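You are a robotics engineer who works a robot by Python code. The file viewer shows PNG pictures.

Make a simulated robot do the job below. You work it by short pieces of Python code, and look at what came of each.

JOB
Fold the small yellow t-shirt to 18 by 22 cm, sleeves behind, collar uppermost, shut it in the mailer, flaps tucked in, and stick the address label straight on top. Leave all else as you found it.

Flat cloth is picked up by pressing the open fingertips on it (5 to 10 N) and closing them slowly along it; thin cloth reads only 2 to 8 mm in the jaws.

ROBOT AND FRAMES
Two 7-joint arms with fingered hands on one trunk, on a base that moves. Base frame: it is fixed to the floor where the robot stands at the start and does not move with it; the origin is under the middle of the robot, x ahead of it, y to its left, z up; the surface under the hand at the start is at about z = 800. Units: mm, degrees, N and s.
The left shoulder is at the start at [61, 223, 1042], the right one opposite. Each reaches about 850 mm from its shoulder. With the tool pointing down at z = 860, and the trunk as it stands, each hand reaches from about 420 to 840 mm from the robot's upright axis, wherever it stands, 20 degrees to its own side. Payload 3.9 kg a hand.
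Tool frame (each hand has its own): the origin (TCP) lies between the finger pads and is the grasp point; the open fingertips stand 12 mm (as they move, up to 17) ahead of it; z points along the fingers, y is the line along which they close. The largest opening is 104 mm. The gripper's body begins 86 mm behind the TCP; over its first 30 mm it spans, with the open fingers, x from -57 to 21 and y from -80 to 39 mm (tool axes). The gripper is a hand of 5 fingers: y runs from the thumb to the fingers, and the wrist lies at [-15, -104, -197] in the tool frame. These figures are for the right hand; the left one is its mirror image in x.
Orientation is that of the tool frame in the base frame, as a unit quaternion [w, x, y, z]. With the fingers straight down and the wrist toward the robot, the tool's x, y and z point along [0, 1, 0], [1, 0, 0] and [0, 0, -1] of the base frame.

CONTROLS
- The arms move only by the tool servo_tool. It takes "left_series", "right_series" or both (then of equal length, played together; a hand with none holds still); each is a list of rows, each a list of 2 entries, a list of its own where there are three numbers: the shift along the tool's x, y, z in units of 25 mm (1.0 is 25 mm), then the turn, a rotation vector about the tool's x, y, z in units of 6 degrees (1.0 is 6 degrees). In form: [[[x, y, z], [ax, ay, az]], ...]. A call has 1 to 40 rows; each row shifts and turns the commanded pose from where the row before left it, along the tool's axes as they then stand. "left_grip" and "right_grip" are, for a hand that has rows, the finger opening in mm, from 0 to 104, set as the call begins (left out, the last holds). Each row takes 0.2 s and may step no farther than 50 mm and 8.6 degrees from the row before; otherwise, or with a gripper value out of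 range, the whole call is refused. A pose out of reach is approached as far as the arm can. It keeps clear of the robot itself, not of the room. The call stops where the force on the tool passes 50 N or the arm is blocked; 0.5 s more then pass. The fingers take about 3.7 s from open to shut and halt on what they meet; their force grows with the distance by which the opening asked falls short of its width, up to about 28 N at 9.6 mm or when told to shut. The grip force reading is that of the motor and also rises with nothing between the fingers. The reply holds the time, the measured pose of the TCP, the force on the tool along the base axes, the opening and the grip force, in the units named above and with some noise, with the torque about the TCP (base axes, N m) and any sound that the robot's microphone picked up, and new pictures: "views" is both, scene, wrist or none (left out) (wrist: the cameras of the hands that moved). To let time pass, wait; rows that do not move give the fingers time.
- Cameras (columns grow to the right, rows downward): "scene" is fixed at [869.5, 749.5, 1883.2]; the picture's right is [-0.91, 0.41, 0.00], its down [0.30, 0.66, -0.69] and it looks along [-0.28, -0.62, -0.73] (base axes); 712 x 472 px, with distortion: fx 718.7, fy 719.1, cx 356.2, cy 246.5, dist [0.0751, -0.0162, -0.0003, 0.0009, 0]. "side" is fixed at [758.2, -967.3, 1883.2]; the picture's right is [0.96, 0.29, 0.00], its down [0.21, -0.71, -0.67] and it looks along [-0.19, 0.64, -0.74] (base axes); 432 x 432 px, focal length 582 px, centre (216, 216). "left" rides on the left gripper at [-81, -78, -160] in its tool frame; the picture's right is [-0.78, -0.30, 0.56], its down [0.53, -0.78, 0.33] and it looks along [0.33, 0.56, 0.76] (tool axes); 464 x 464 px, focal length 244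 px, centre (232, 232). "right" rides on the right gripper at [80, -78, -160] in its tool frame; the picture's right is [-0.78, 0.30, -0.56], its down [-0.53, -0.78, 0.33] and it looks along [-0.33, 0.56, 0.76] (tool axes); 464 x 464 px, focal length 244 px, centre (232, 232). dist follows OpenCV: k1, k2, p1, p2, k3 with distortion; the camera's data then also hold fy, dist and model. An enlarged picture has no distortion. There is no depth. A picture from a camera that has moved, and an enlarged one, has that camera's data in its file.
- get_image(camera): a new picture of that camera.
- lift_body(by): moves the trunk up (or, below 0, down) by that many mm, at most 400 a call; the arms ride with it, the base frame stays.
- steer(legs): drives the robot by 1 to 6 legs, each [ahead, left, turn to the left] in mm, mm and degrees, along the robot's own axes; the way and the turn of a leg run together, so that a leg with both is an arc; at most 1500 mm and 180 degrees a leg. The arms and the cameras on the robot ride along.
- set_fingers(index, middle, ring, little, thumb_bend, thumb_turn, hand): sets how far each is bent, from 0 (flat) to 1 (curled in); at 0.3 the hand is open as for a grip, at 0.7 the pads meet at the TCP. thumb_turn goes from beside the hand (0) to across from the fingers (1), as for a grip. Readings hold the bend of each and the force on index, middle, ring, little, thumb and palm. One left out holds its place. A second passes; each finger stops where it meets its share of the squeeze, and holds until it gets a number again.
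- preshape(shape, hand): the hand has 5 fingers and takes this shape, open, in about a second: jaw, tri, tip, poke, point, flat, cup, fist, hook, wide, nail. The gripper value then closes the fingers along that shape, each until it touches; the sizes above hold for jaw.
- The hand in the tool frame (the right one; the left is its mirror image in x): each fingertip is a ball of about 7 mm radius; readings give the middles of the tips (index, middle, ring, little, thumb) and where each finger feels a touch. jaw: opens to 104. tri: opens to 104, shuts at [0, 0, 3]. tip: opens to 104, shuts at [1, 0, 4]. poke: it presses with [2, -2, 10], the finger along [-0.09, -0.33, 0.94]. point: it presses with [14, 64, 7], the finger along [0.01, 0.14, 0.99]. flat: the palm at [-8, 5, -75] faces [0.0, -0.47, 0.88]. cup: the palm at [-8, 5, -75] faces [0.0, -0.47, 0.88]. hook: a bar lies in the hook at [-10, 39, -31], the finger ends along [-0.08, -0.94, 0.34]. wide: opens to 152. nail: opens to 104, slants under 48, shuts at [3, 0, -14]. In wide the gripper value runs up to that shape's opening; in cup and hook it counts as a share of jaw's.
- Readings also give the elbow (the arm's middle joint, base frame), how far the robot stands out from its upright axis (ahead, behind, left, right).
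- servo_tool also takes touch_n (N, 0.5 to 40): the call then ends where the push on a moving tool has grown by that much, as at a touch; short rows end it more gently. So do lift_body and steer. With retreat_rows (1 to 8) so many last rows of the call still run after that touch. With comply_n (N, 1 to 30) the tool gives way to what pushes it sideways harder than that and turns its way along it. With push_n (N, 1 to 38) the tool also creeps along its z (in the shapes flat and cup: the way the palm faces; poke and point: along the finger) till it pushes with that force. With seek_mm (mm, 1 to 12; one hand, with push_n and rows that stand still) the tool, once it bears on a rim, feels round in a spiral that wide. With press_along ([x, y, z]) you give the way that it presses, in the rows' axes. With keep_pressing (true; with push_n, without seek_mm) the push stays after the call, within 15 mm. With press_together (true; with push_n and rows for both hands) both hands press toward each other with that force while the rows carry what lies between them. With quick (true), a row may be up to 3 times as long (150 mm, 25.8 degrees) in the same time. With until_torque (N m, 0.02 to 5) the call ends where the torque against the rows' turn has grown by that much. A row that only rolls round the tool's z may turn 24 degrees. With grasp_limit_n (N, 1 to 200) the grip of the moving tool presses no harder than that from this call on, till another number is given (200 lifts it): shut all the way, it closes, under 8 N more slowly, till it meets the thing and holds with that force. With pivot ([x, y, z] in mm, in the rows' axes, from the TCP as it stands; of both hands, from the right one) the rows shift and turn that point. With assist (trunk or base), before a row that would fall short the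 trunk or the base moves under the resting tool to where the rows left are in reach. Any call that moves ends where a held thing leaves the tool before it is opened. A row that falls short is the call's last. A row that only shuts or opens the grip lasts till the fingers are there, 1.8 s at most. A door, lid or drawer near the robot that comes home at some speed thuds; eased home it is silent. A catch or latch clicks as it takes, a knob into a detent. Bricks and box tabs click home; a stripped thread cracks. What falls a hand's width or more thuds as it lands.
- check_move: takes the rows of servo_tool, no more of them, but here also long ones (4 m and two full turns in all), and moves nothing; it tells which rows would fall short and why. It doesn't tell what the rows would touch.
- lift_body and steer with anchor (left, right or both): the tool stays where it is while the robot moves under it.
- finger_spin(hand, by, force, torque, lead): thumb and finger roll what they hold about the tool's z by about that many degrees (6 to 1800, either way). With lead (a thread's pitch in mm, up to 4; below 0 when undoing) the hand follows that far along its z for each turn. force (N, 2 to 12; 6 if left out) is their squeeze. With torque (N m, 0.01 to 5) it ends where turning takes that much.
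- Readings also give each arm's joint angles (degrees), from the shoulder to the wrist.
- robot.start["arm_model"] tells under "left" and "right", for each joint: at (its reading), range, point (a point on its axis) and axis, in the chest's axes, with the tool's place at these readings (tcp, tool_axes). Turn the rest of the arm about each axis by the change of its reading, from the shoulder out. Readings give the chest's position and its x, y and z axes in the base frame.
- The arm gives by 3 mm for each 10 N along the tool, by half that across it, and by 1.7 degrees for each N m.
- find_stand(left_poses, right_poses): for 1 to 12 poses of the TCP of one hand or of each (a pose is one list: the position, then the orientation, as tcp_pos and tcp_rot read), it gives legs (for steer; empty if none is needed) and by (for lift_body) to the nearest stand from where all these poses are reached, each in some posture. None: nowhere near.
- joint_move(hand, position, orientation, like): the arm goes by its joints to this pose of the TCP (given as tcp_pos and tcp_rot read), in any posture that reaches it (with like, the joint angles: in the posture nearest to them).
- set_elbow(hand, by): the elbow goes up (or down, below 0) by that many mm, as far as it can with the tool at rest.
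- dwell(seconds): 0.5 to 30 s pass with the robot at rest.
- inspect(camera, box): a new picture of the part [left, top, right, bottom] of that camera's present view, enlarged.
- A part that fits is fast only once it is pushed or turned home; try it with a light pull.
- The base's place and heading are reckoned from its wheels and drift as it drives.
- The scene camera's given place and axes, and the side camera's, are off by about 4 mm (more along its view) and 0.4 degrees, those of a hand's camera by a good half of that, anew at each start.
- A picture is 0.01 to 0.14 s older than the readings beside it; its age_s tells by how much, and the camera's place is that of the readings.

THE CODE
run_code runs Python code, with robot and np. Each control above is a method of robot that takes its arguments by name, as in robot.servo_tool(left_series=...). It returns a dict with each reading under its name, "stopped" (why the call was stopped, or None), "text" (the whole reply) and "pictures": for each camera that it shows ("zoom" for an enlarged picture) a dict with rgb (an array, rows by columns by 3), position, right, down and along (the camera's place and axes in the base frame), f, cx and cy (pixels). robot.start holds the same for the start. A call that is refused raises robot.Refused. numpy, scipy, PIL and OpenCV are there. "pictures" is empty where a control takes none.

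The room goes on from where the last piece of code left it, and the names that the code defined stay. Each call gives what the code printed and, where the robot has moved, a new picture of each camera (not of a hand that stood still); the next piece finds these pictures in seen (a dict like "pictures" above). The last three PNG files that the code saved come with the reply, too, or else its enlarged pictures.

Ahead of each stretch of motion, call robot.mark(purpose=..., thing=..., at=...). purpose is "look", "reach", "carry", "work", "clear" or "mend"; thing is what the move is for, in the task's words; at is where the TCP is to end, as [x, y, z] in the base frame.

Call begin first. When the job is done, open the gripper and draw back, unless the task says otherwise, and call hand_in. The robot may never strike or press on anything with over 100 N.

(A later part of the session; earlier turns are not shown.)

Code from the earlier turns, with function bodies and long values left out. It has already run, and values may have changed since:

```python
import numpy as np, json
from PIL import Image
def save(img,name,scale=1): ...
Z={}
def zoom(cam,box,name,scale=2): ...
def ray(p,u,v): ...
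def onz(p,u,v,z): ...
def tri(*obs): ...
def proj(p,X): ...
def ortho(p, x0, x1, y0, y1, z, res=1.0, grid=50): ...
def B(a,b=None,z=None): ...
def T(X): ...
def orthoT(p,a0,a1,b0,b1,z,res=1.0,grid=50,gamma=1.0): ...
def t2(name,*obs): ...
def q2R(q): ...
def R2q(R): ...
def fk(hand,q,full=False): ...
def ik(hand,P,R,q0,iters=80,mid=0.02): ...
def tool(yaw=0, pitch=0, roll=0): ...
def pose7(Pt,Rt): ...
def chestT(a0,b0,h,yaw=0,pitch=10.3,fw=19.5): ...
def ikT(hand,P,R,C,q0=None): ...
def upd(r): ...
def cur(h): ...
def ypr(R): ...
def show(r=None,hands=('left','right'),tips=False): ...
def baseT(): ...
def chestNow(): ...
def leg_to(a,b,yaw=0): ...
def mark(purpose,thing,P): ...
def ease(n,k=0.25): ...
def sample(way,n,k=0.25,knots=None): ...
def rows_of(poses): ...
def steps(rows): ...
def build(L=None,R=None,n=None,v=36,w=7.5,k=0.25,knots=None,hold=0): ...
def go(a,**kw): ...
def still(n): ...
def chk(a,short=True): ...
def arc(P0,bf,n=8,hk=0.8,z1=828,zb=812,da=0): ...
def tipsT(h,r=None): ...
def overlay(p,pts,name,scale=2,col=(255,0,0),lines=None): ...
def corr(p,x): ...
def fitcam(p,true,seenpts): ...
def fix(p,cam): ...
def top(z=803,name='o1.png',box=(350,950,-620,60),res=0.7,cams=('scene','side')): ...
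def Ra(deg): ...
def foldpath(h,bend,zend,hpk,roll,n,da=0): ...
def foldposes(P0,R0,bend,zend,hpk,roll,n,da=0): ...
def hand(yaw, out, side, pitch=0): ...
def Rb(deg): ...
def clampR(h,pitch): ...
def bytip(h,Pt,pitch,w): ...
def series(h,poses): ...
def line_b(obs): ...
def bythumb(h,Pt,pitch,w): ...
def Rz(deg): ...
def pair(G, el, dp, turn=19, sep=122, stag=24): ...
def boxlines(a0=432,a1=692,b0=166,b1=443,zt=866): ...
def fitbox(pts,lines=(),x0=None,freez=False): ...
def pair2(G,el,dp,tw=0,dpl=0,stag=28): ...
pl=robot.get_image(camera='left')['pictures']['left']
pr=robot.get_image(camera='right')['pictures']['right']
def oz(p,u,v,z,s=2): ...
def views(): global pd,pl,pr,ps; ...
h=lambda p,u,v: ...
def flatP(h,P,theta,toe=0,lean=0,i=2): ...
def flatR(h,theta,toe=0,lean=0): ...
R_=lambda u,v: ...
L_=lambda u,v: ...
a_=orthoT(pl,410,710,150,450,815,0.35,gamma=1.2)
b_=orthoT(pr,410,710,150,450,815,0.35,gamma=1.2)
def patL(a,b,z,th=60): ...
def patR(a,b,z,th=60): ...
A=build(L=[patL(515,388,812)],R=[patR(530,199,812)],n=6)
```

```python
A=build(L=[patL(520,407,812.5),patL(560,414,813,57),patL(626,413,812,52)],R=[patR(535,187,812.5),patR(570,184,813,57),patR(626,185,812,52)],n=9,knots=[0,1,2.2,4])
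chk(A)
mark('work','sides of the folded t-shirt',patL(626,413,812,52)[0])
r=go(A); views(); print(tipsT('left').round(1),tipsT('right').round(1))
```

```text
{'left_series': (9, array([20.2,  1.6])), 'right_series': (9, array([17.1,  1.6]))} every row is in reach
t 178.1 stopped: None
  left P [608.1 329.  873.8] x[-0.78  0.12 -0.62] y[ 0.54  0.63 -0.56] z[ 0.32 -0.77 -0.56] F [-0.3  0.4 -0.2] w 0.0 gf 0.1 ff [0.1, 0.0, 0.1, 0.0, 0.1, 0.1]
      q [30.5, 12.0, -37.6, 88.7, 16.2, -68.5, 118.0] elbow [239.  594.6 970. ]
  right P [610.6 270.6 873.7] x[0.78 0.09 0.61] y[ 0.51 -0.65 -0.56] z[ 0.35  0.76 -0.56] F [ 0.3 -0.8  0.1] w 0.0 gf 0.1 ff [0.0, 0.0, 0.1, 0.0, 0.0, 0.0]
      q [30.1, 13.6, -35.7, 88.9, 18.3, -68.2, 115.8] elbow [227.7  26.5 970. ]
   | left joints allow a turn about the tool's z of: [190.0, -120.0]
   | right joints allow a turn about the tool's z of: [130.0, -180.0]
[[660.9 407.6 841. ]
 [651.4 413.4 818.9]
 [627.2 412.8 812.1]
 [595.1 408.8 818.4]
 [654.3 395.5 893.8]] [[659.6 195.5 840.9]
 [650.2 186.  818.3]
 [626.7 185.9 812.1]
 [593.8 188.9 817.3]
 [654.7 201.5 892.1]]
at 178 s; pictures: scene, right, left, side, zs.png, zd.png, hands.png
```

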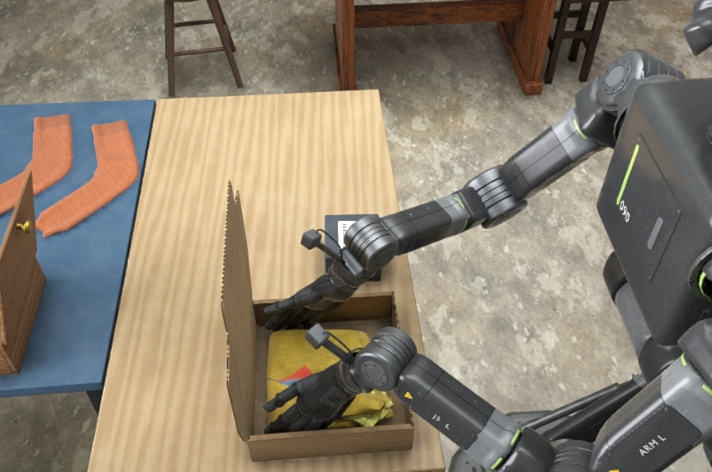

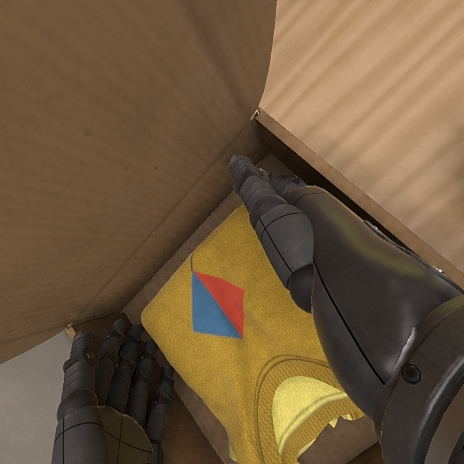

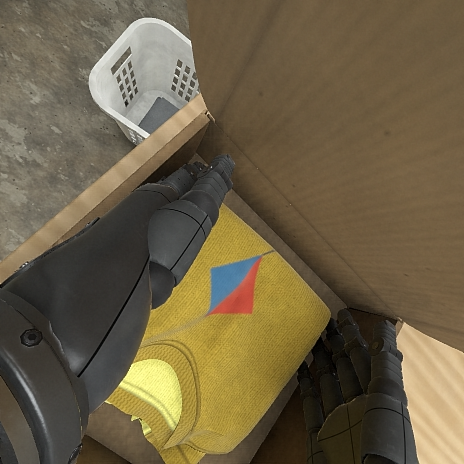

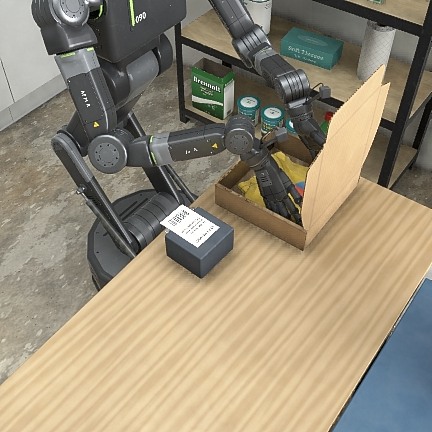

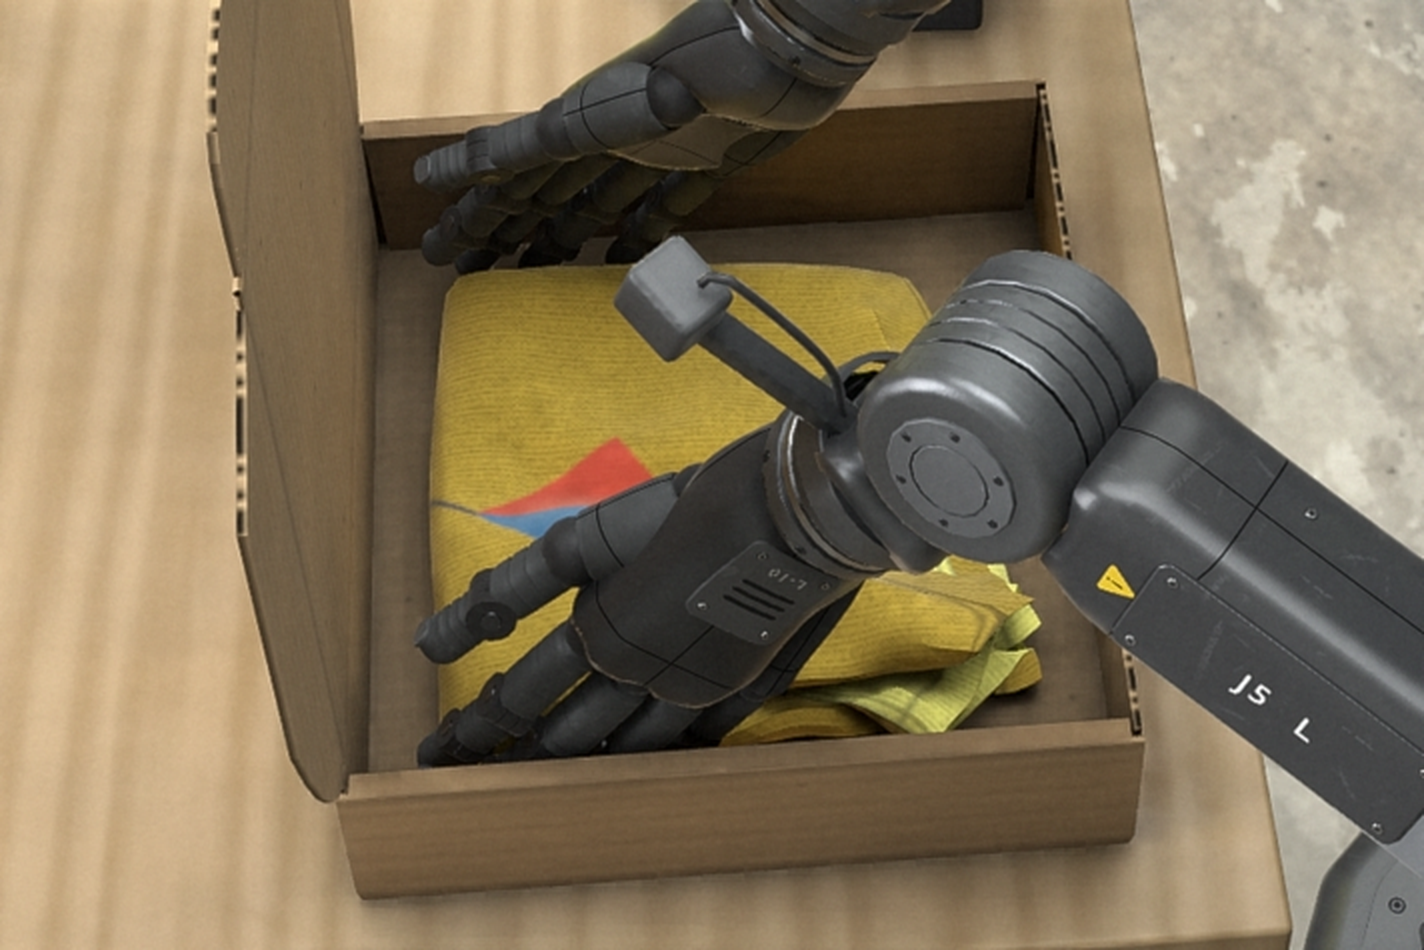

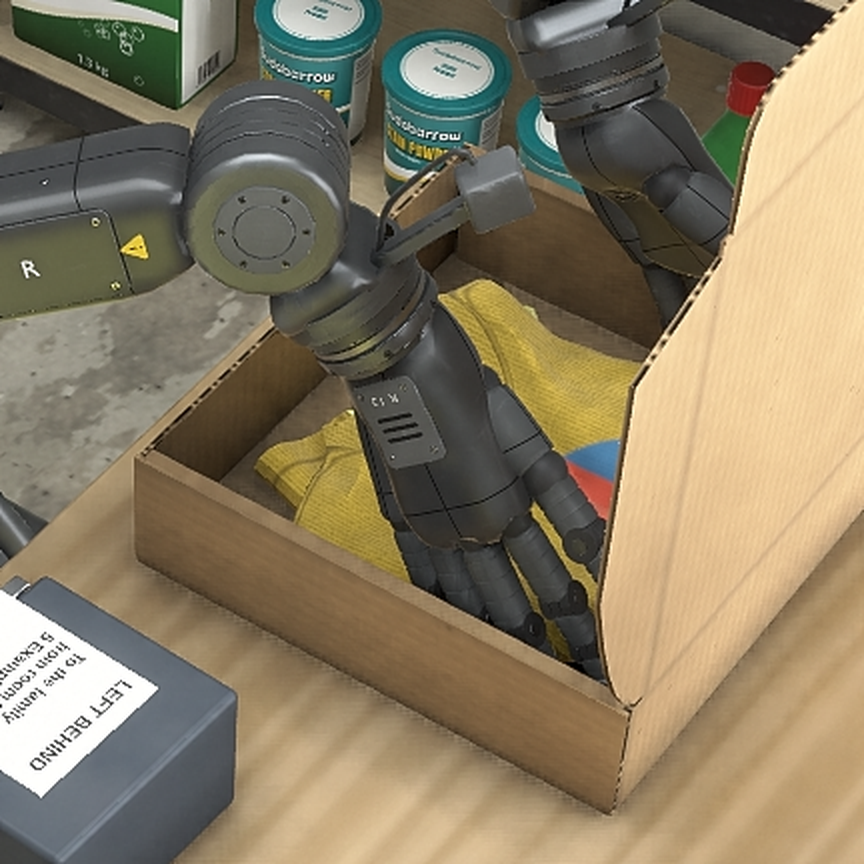

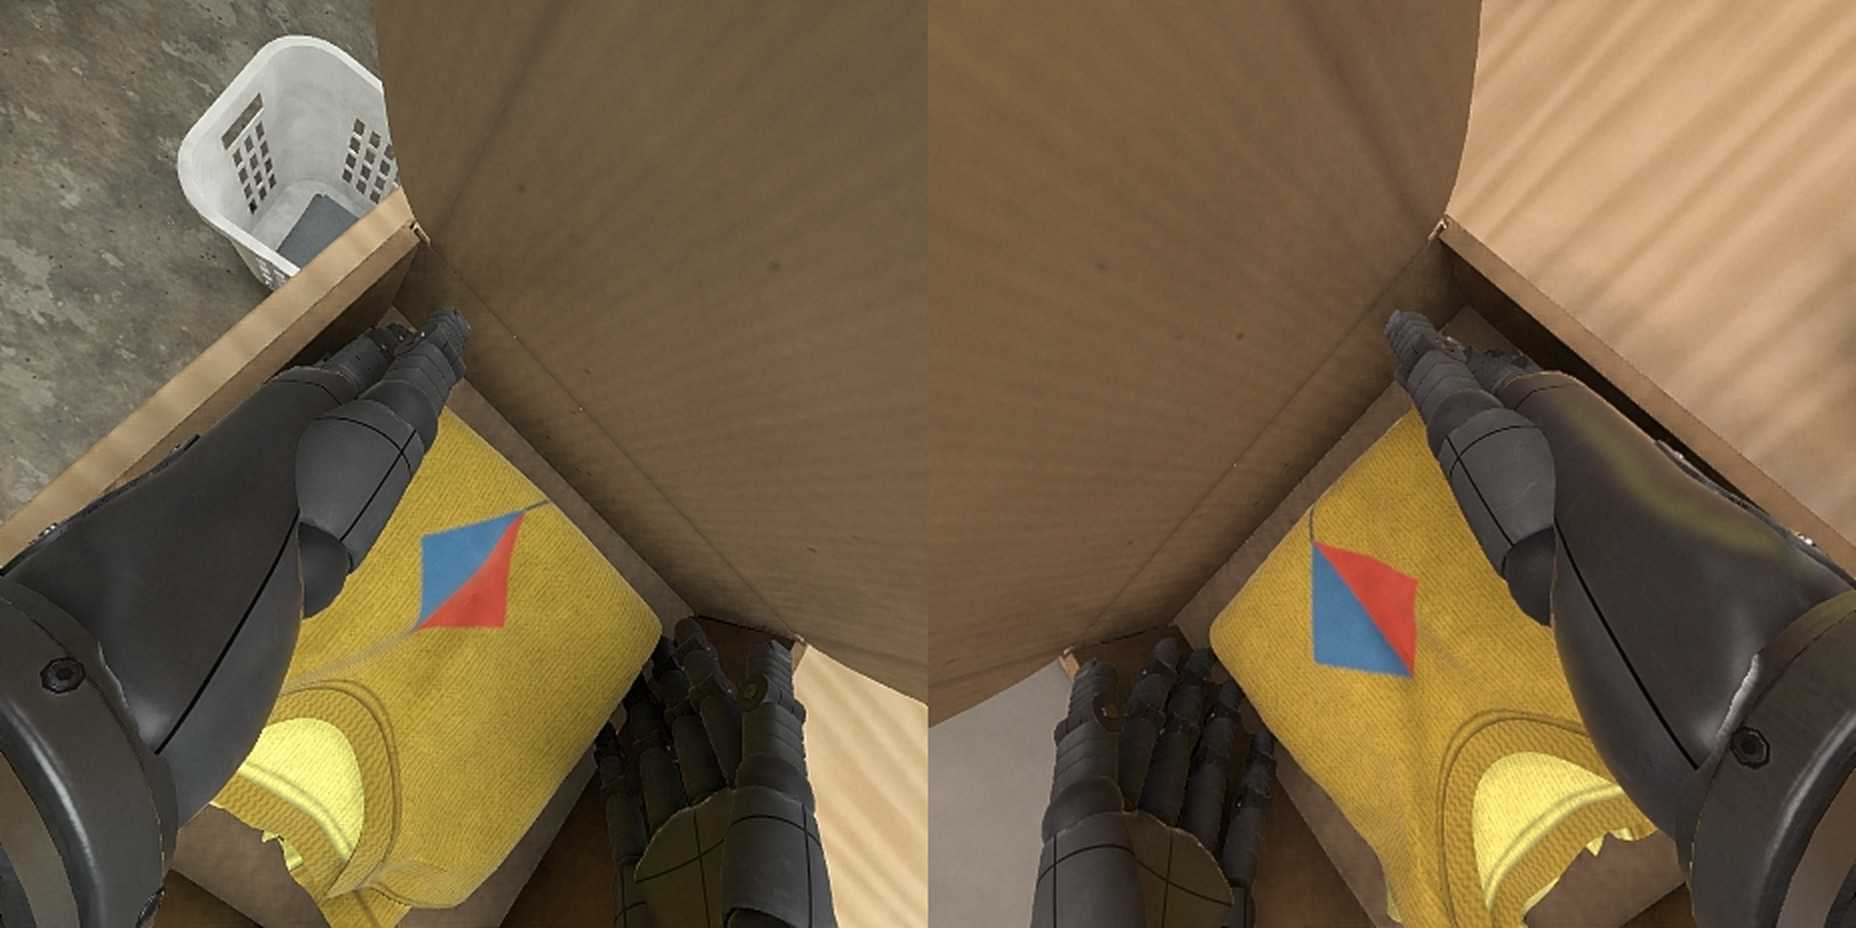

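```python
A=build(L=[patL(626,384,812,52)],R=[patR(626,211,812,52)],n=6)
mark('work','sides of the folded t-shirt',patL(626,384,812,52)[0])
r=go(A); views(); print(tipsT('left').round(1),tipsT('right').round(1))
```

```text
t 179.8 stopped: None
  left P [607.6 300.2 874.1] x[-0.78  0.11 -0.61] y[ 0.53  0.63 -0.56] z[ 0.33 -0.77 -0.55] F [-0.3  0.8  0. ] w 0.0 gf 0.0 ff [0.0, 0.0, 0.0, 0.0, 0.0, 0.0]
      q [33.3, 10.6, -42.9, 86.6, 15.4, -68.0, 123.8] elbow [252.3 584.5 977. ]
  right P [611.3 294.9 874.5] x[0.79 0.09 0.61] y[ 0.51 -0.65 -0.56] z[ 0.35  0.75 -0.56] F [ 0.  -0.4  0.2] w 0.0 gf 0.1 ff [0.1, 0.0, 0.0, 0.1, 0.0, 0.1]
      q [32.6, 12.4, -40.5, 87.4, 16.9, -68.2, 120.9] elbow [238.9  33.7 977. ]
   | left joints allow a turn about the tool's z of: [190.0, -120.0]
   | right joints allow a turn about the tool's z of: [120.0, -180.0]
[[659.5 378.9 840.6]
 [650.  384.4 818.4]
 [625.7 383.7 811.7]
 [593.3 380.4 817.9]
 [653.2 367.2 893.5]] [[659.5 219.3 841.7]
 [649.9 209.8 819.1]
 [626.4 210.  813. ]
 [593.6 213.4 818.3]
 [654.7 225.4 893. ]]
at 180 s; pictures: scene, right, left, side, zs.png, zd.png, hands.png
```

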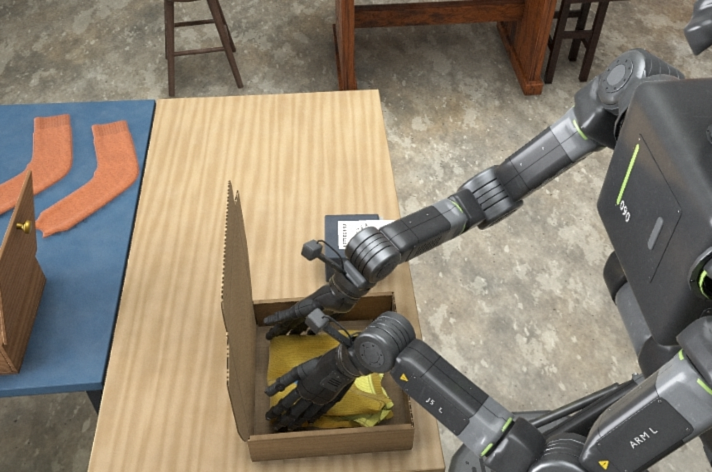

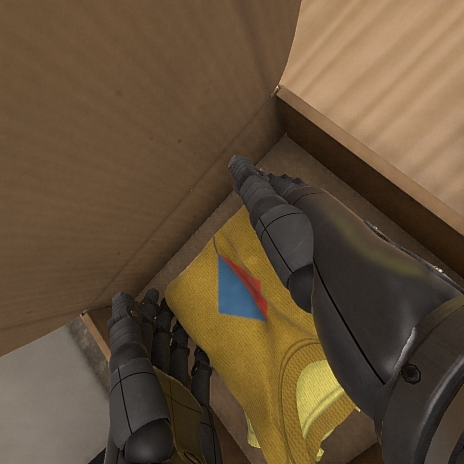

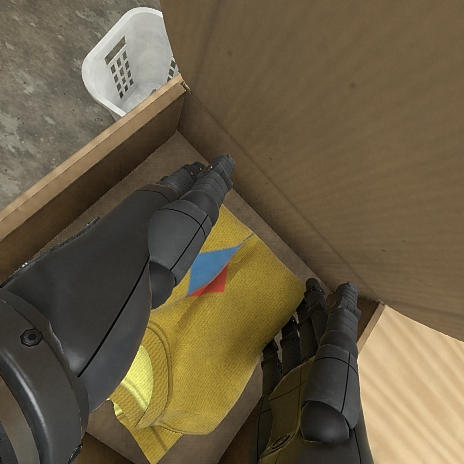

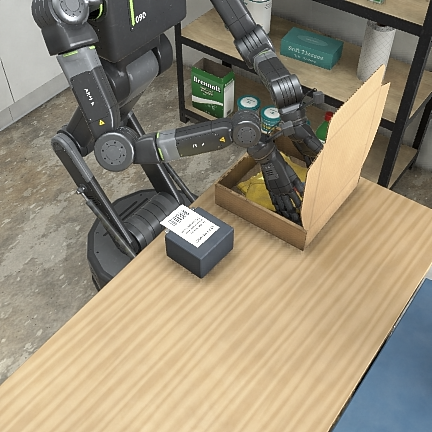

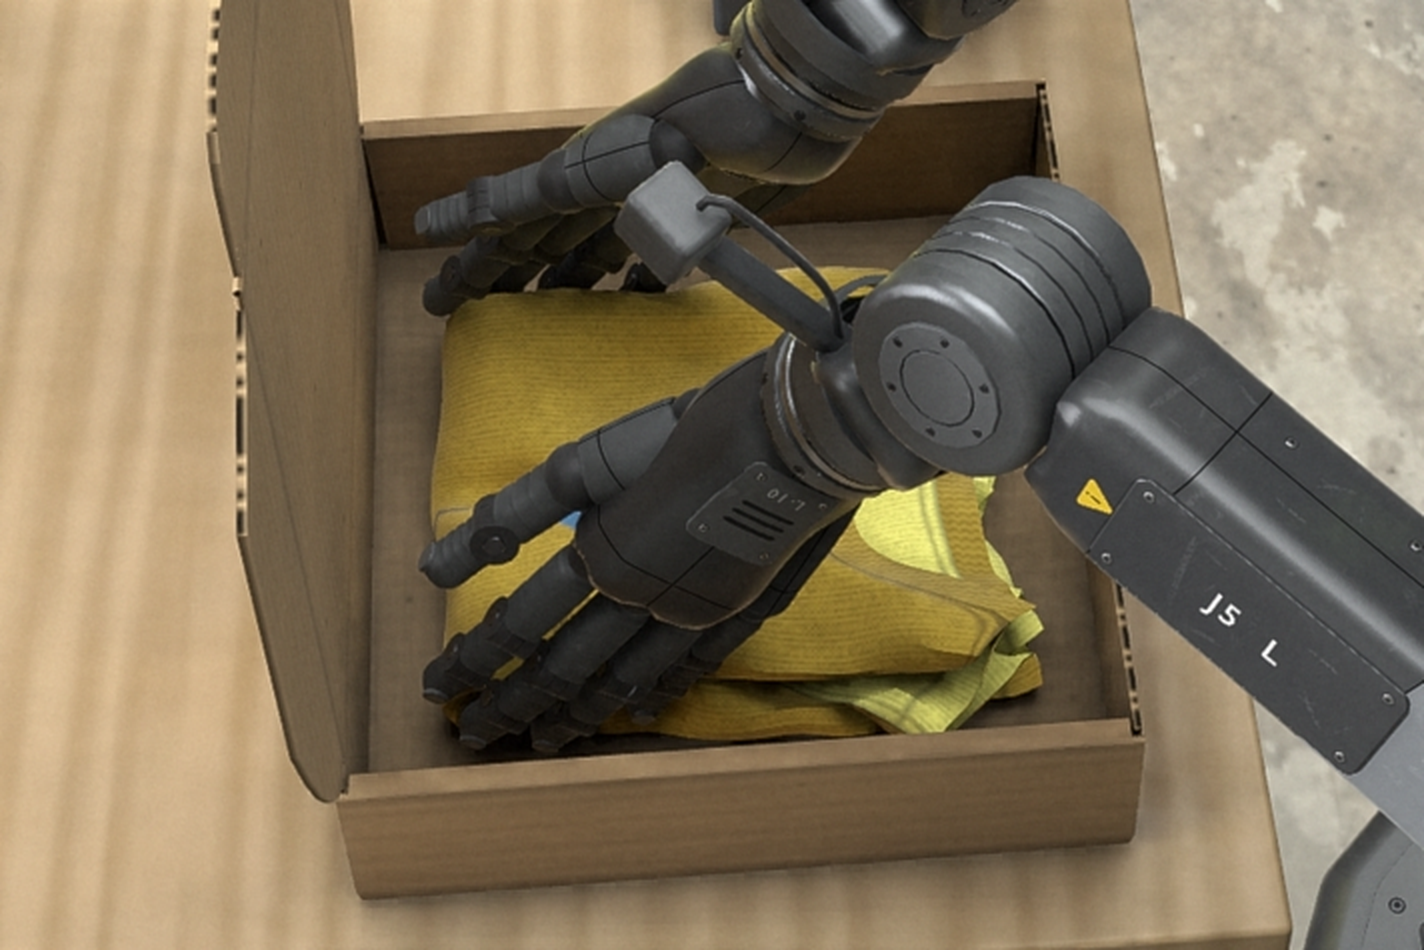

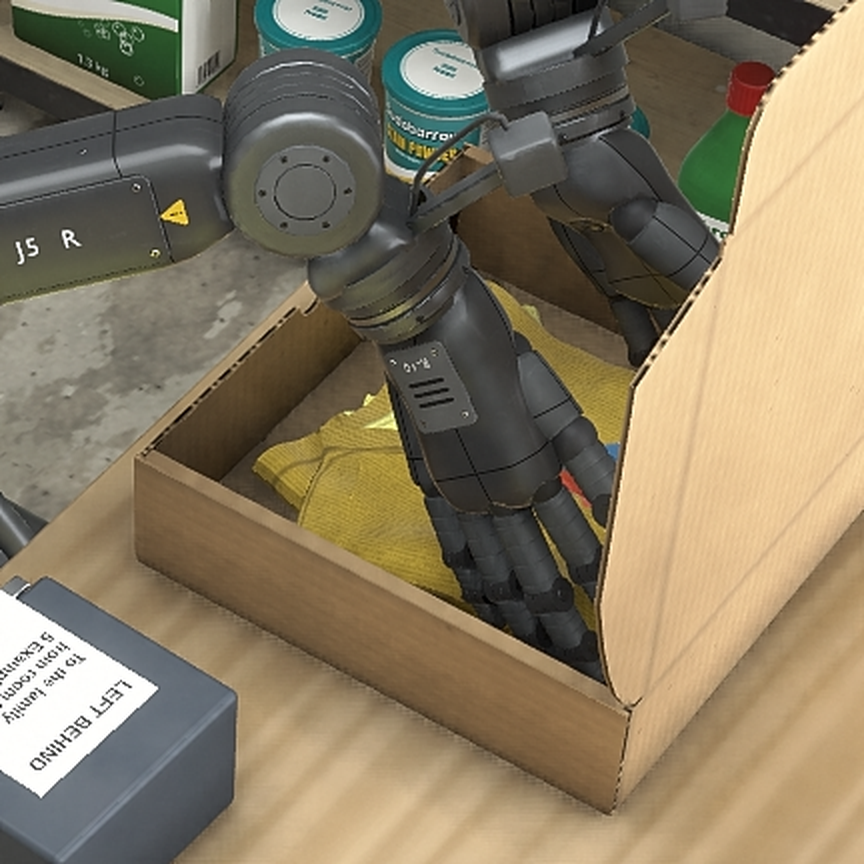

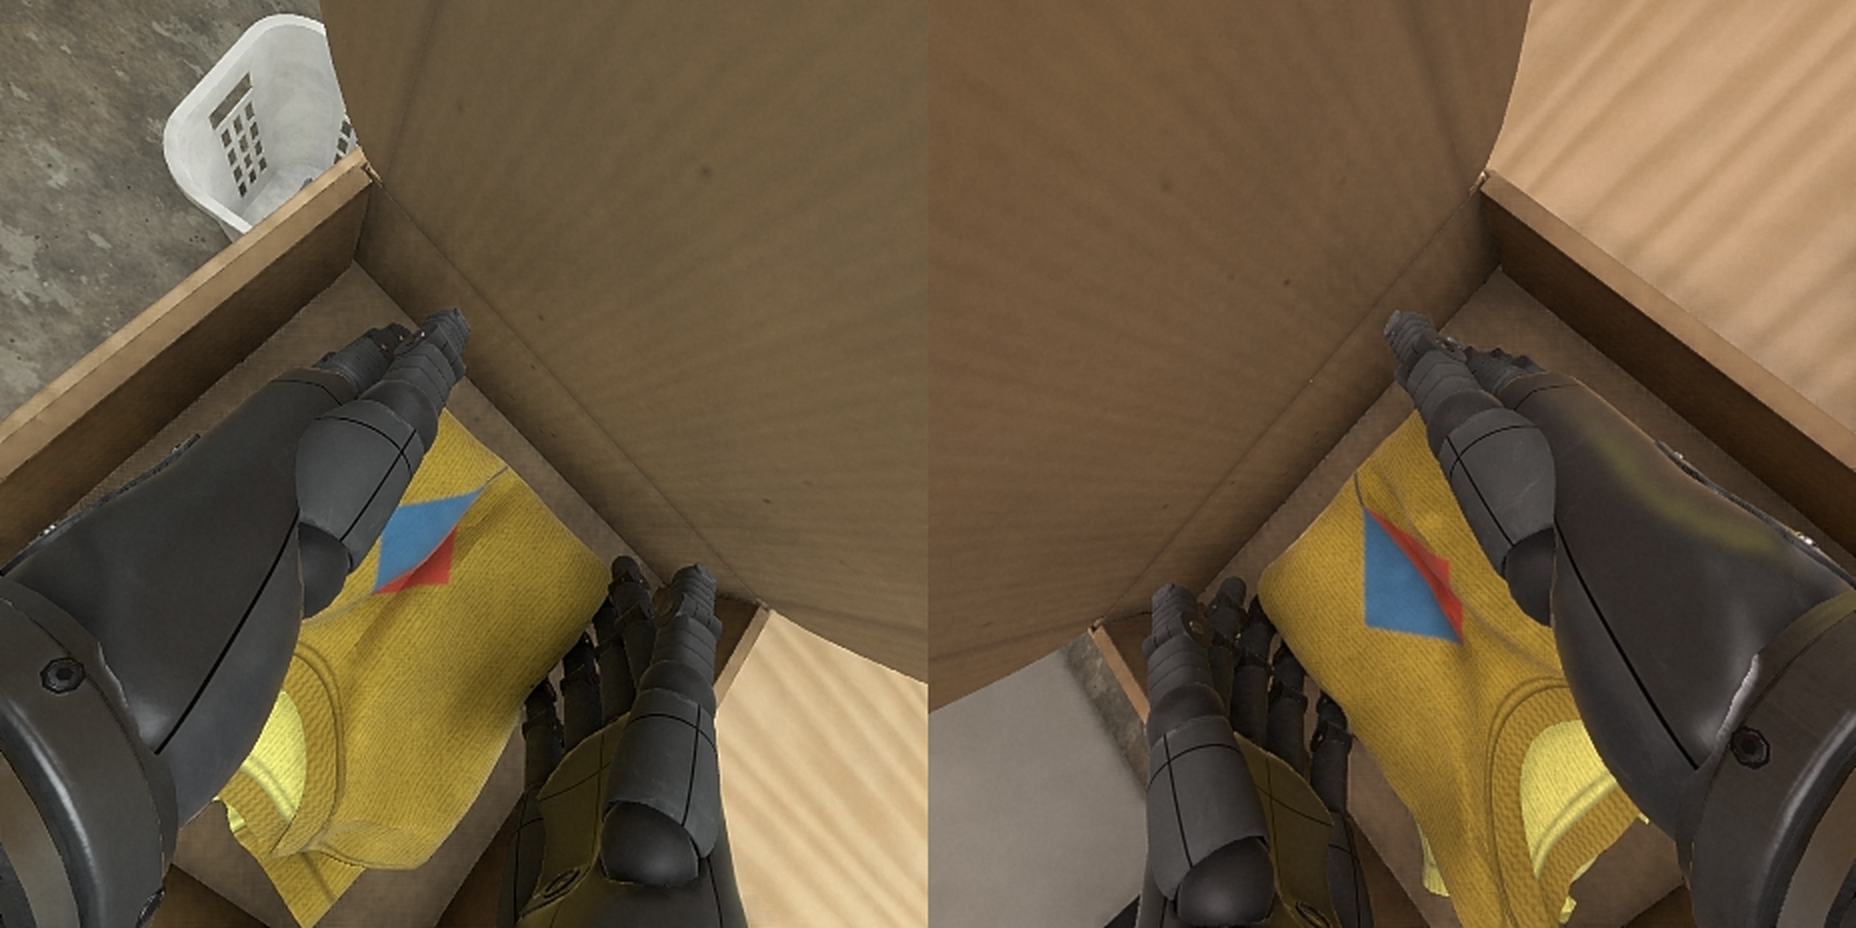

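```python
A=build(L=[patL(624,412,813,52)],R=[patR(624,185,813,52)],n=6)
mark('clear','sides of the folded t-shirt',patL(624,412,813,52)[0])
r=go(A); views()
a_=orthoT(pl,410,710,150,450,825,0.35,gamma=1.2); b_=orthoT(pr,410,710,150,450,825,0.35,gamma=1.2)
save(np.hstack([a_,b_]),'o.png')
```

```text
t 181.6 stopped: None
  left P [605.4 328.4 875.5] x[-0.78  0.11 -0.61] y[ 0.53  0.64 -0.56] z[ 0.33 -0.76 -0.56] F [-0.2  0.2 -0.2] w 0.0 gf 0.0 ff [0.0, 0.0, 0.0, 0.0, 0.1, 0.1]
      q [32.0, 14.2, -41.2, 89.6, 17.4, -68.5, 122.0] elbow [244.8 605.2 976. ]
  right P [608.1 269.4 874.5] x[0.78 0.09 0.62] y[ 0.51 -0.65 -0.56] z[ 0.35  0.75 -0.56] F [ 0.3 -0.2  0.1] w 0.0 gf 0.1 ff [0.1, 0.0, 0.1, 0.1, 0.0, 0.1]
      q [31.0, 15.7, -38.8, 89.9, 18.8, -67.5, 119.3] elbow [229.6  15.4 975. ]
   | left joints allow a turn about the tool's z of: [360.0, -120.0]
   | right joints allow a turn about the tool's z of: [120.0, -190.0]
at 182 s; pictures: scene, right, left, side, zd.png, hands.png, o.png
```

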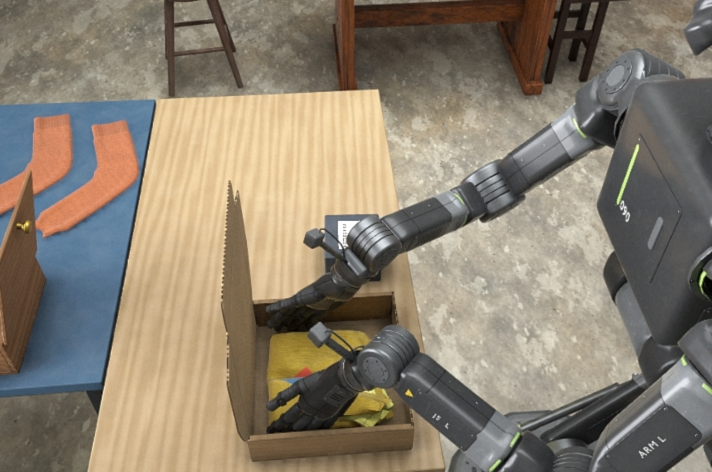

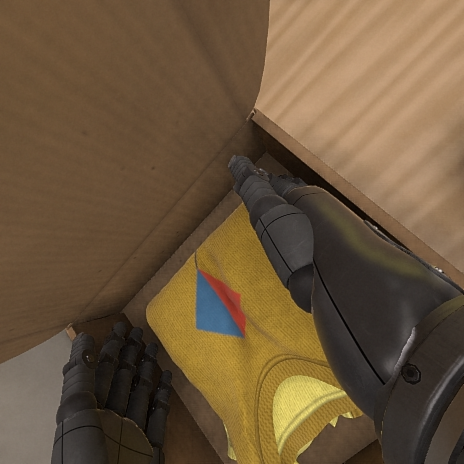

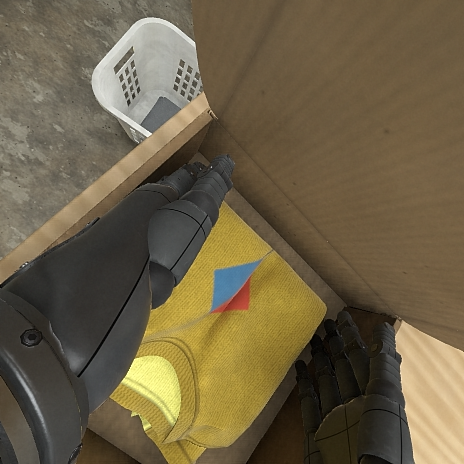

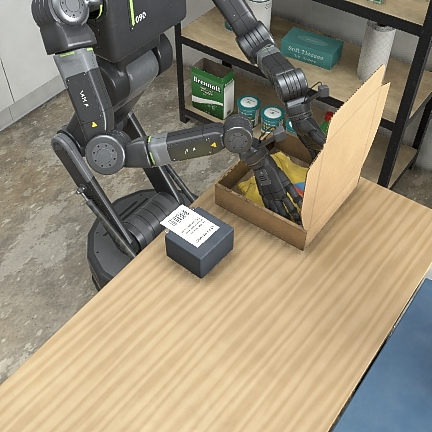

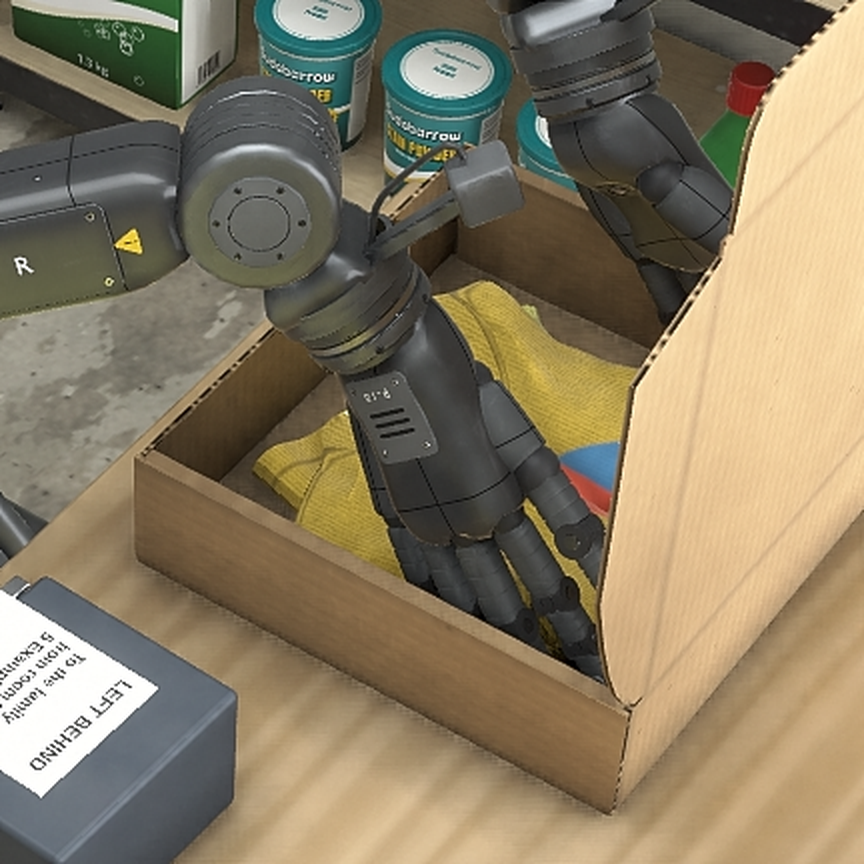

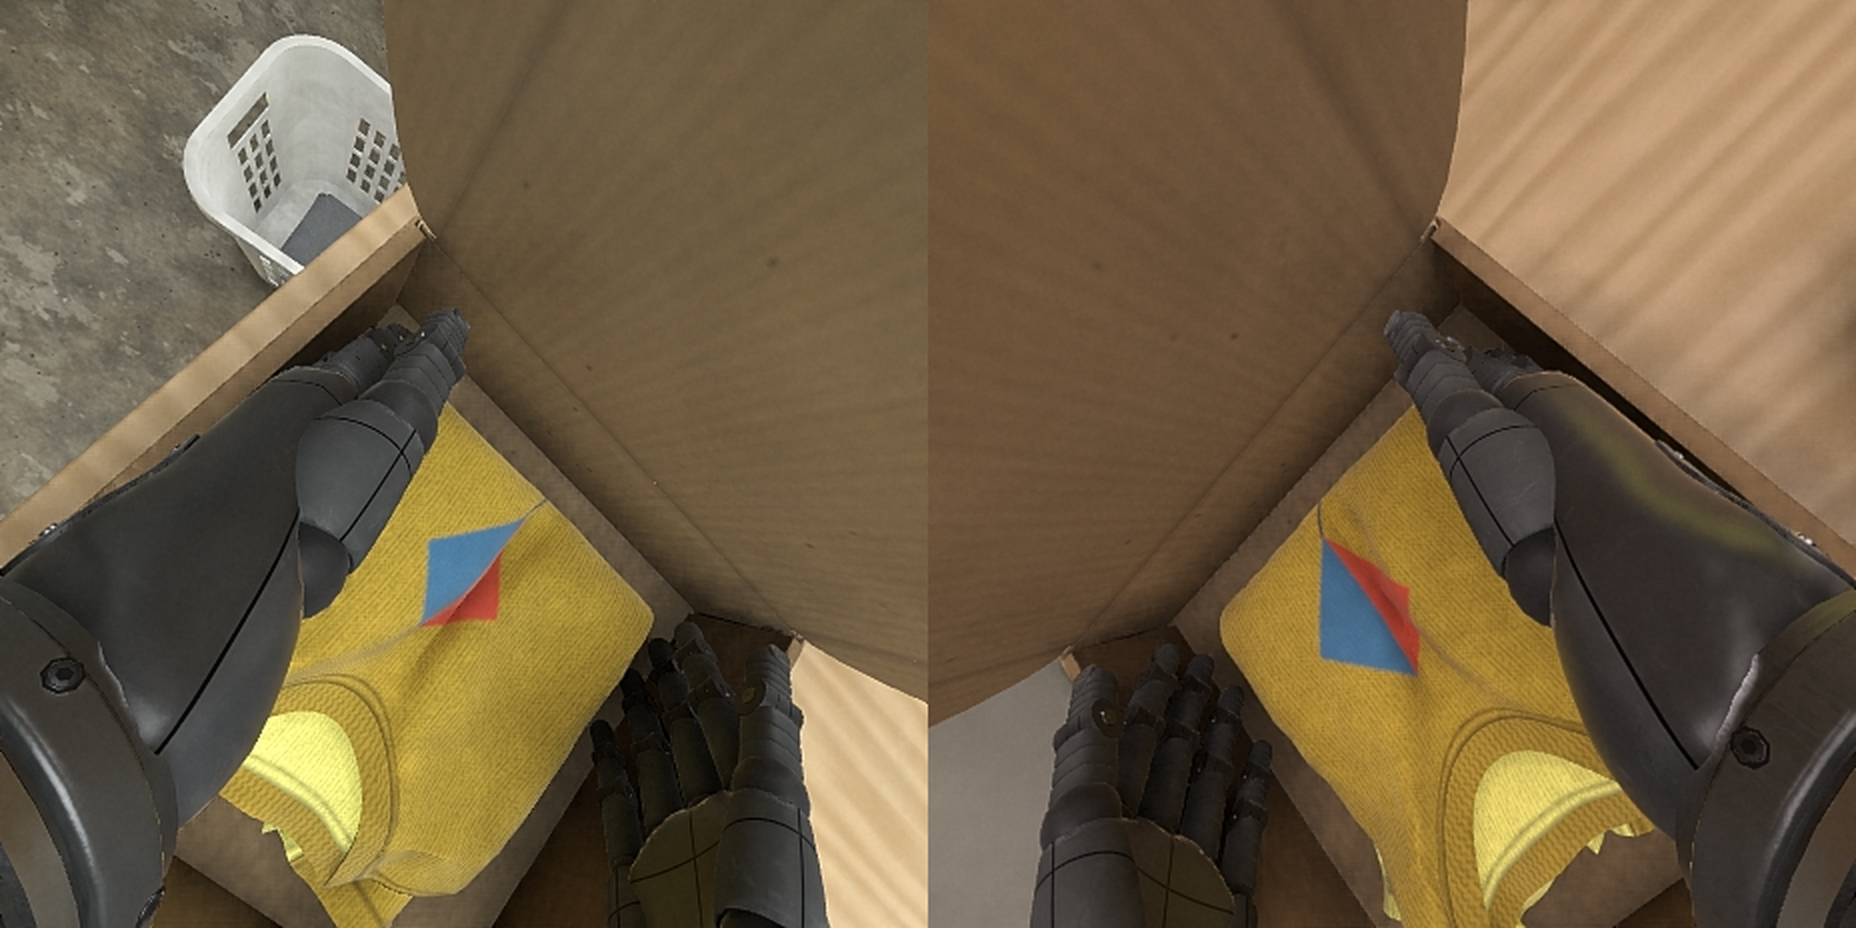

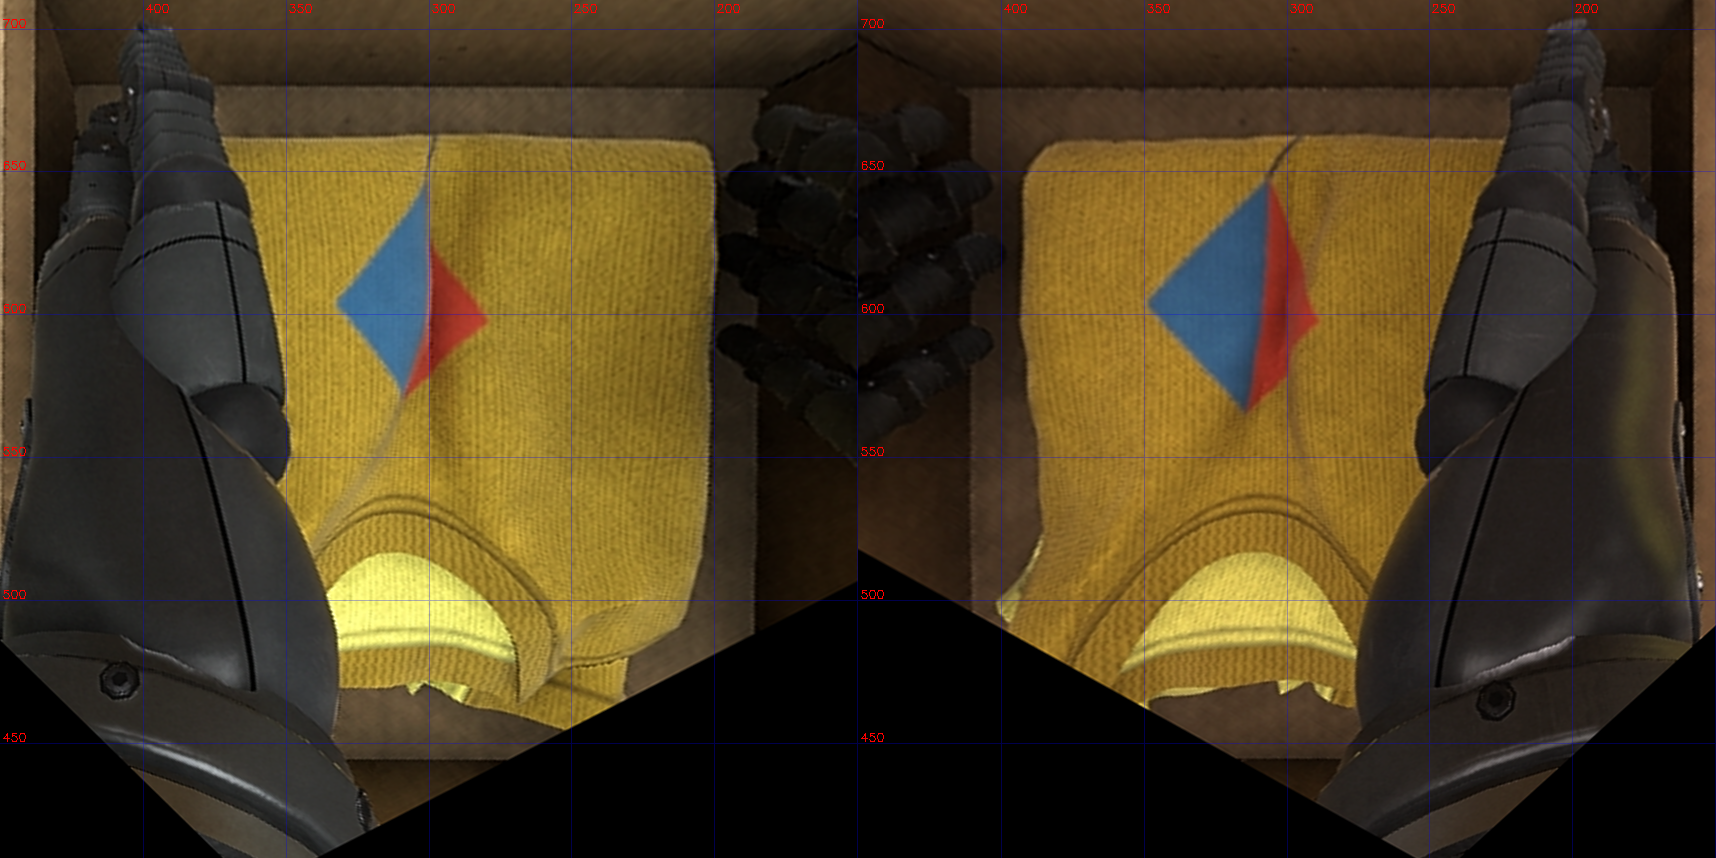

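```python
import os,glob
print(sorted((os.path.getmtime(f),f) for f in glob.glob('*.png')))
print(list(Z.keys()))
z1=fix(zoom('scene',[325,385,405,440],'z1',2),'scene')
```

```text
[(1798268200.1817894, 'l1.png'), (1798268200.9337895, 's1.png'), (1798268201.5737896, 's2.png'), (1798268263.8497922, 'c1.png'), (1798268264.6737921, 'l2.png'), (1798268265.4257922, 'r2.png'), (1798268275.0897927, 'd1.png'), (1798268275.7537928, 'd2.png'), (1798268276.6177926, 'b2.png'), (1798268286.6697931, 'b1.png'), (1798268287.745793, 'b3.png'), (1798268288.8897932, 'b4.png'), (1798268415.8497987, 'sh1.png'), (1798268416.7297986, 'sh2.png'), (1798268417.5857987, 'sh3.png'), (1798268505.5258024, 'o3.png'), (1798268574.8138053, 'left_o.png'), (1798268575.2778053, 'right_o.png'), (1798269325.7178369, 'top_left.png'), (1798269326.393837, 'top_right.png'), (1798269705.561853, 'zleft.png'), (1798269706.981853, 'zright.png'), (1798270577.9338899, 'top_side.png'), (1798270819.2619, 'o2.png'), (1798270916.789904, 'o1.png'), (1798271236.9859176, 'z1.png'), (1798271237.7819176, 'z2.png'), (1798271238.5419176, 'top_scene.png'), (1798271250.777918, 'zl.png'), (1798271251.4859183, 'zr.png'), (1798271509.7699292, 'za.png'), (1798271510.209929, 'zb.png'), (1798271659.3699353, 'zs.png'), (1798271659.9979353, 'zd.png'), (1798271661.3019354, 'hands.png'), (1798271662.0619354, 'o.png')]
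['l1', 's1', 's2', 'shirt0', 'c1', 'l2', 'r2', 'd1', 'd2', 'b2', 'b1', 'b3', 'b4', 'sh1', 'sh2', 'sh3', 'shirt1', 'zl', 'zr', 'zs', 'zleft', 'zright', 'zd', 'z1', 'z2', 'za', 'zb']
at 182 s; pictures: z1.png
```

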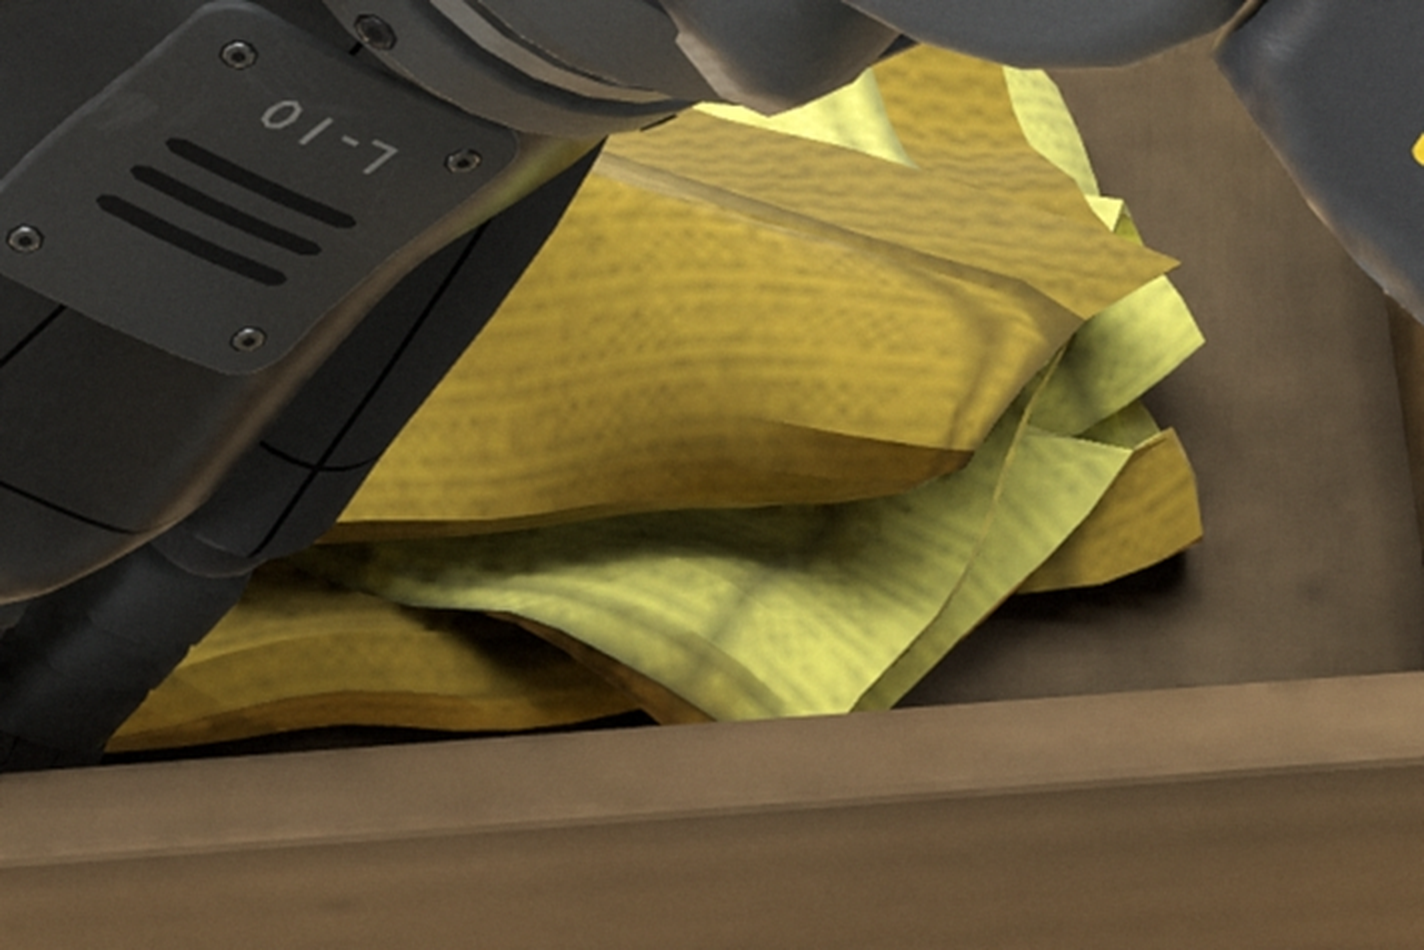

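View /tmp/o1.png

```text
The path /tmp/o1.png does not exist. Please provide a valid path.
```

```python
print(os.getcwd())
for f in ('top_side.png','top_left.png','o2.png'):
    Image.open(f).save('old_'+f)
```

```text
/workdir/runs/start0
at 182 s; pictures: old_top_side.png, old_top_left.png, old_o2.png
```

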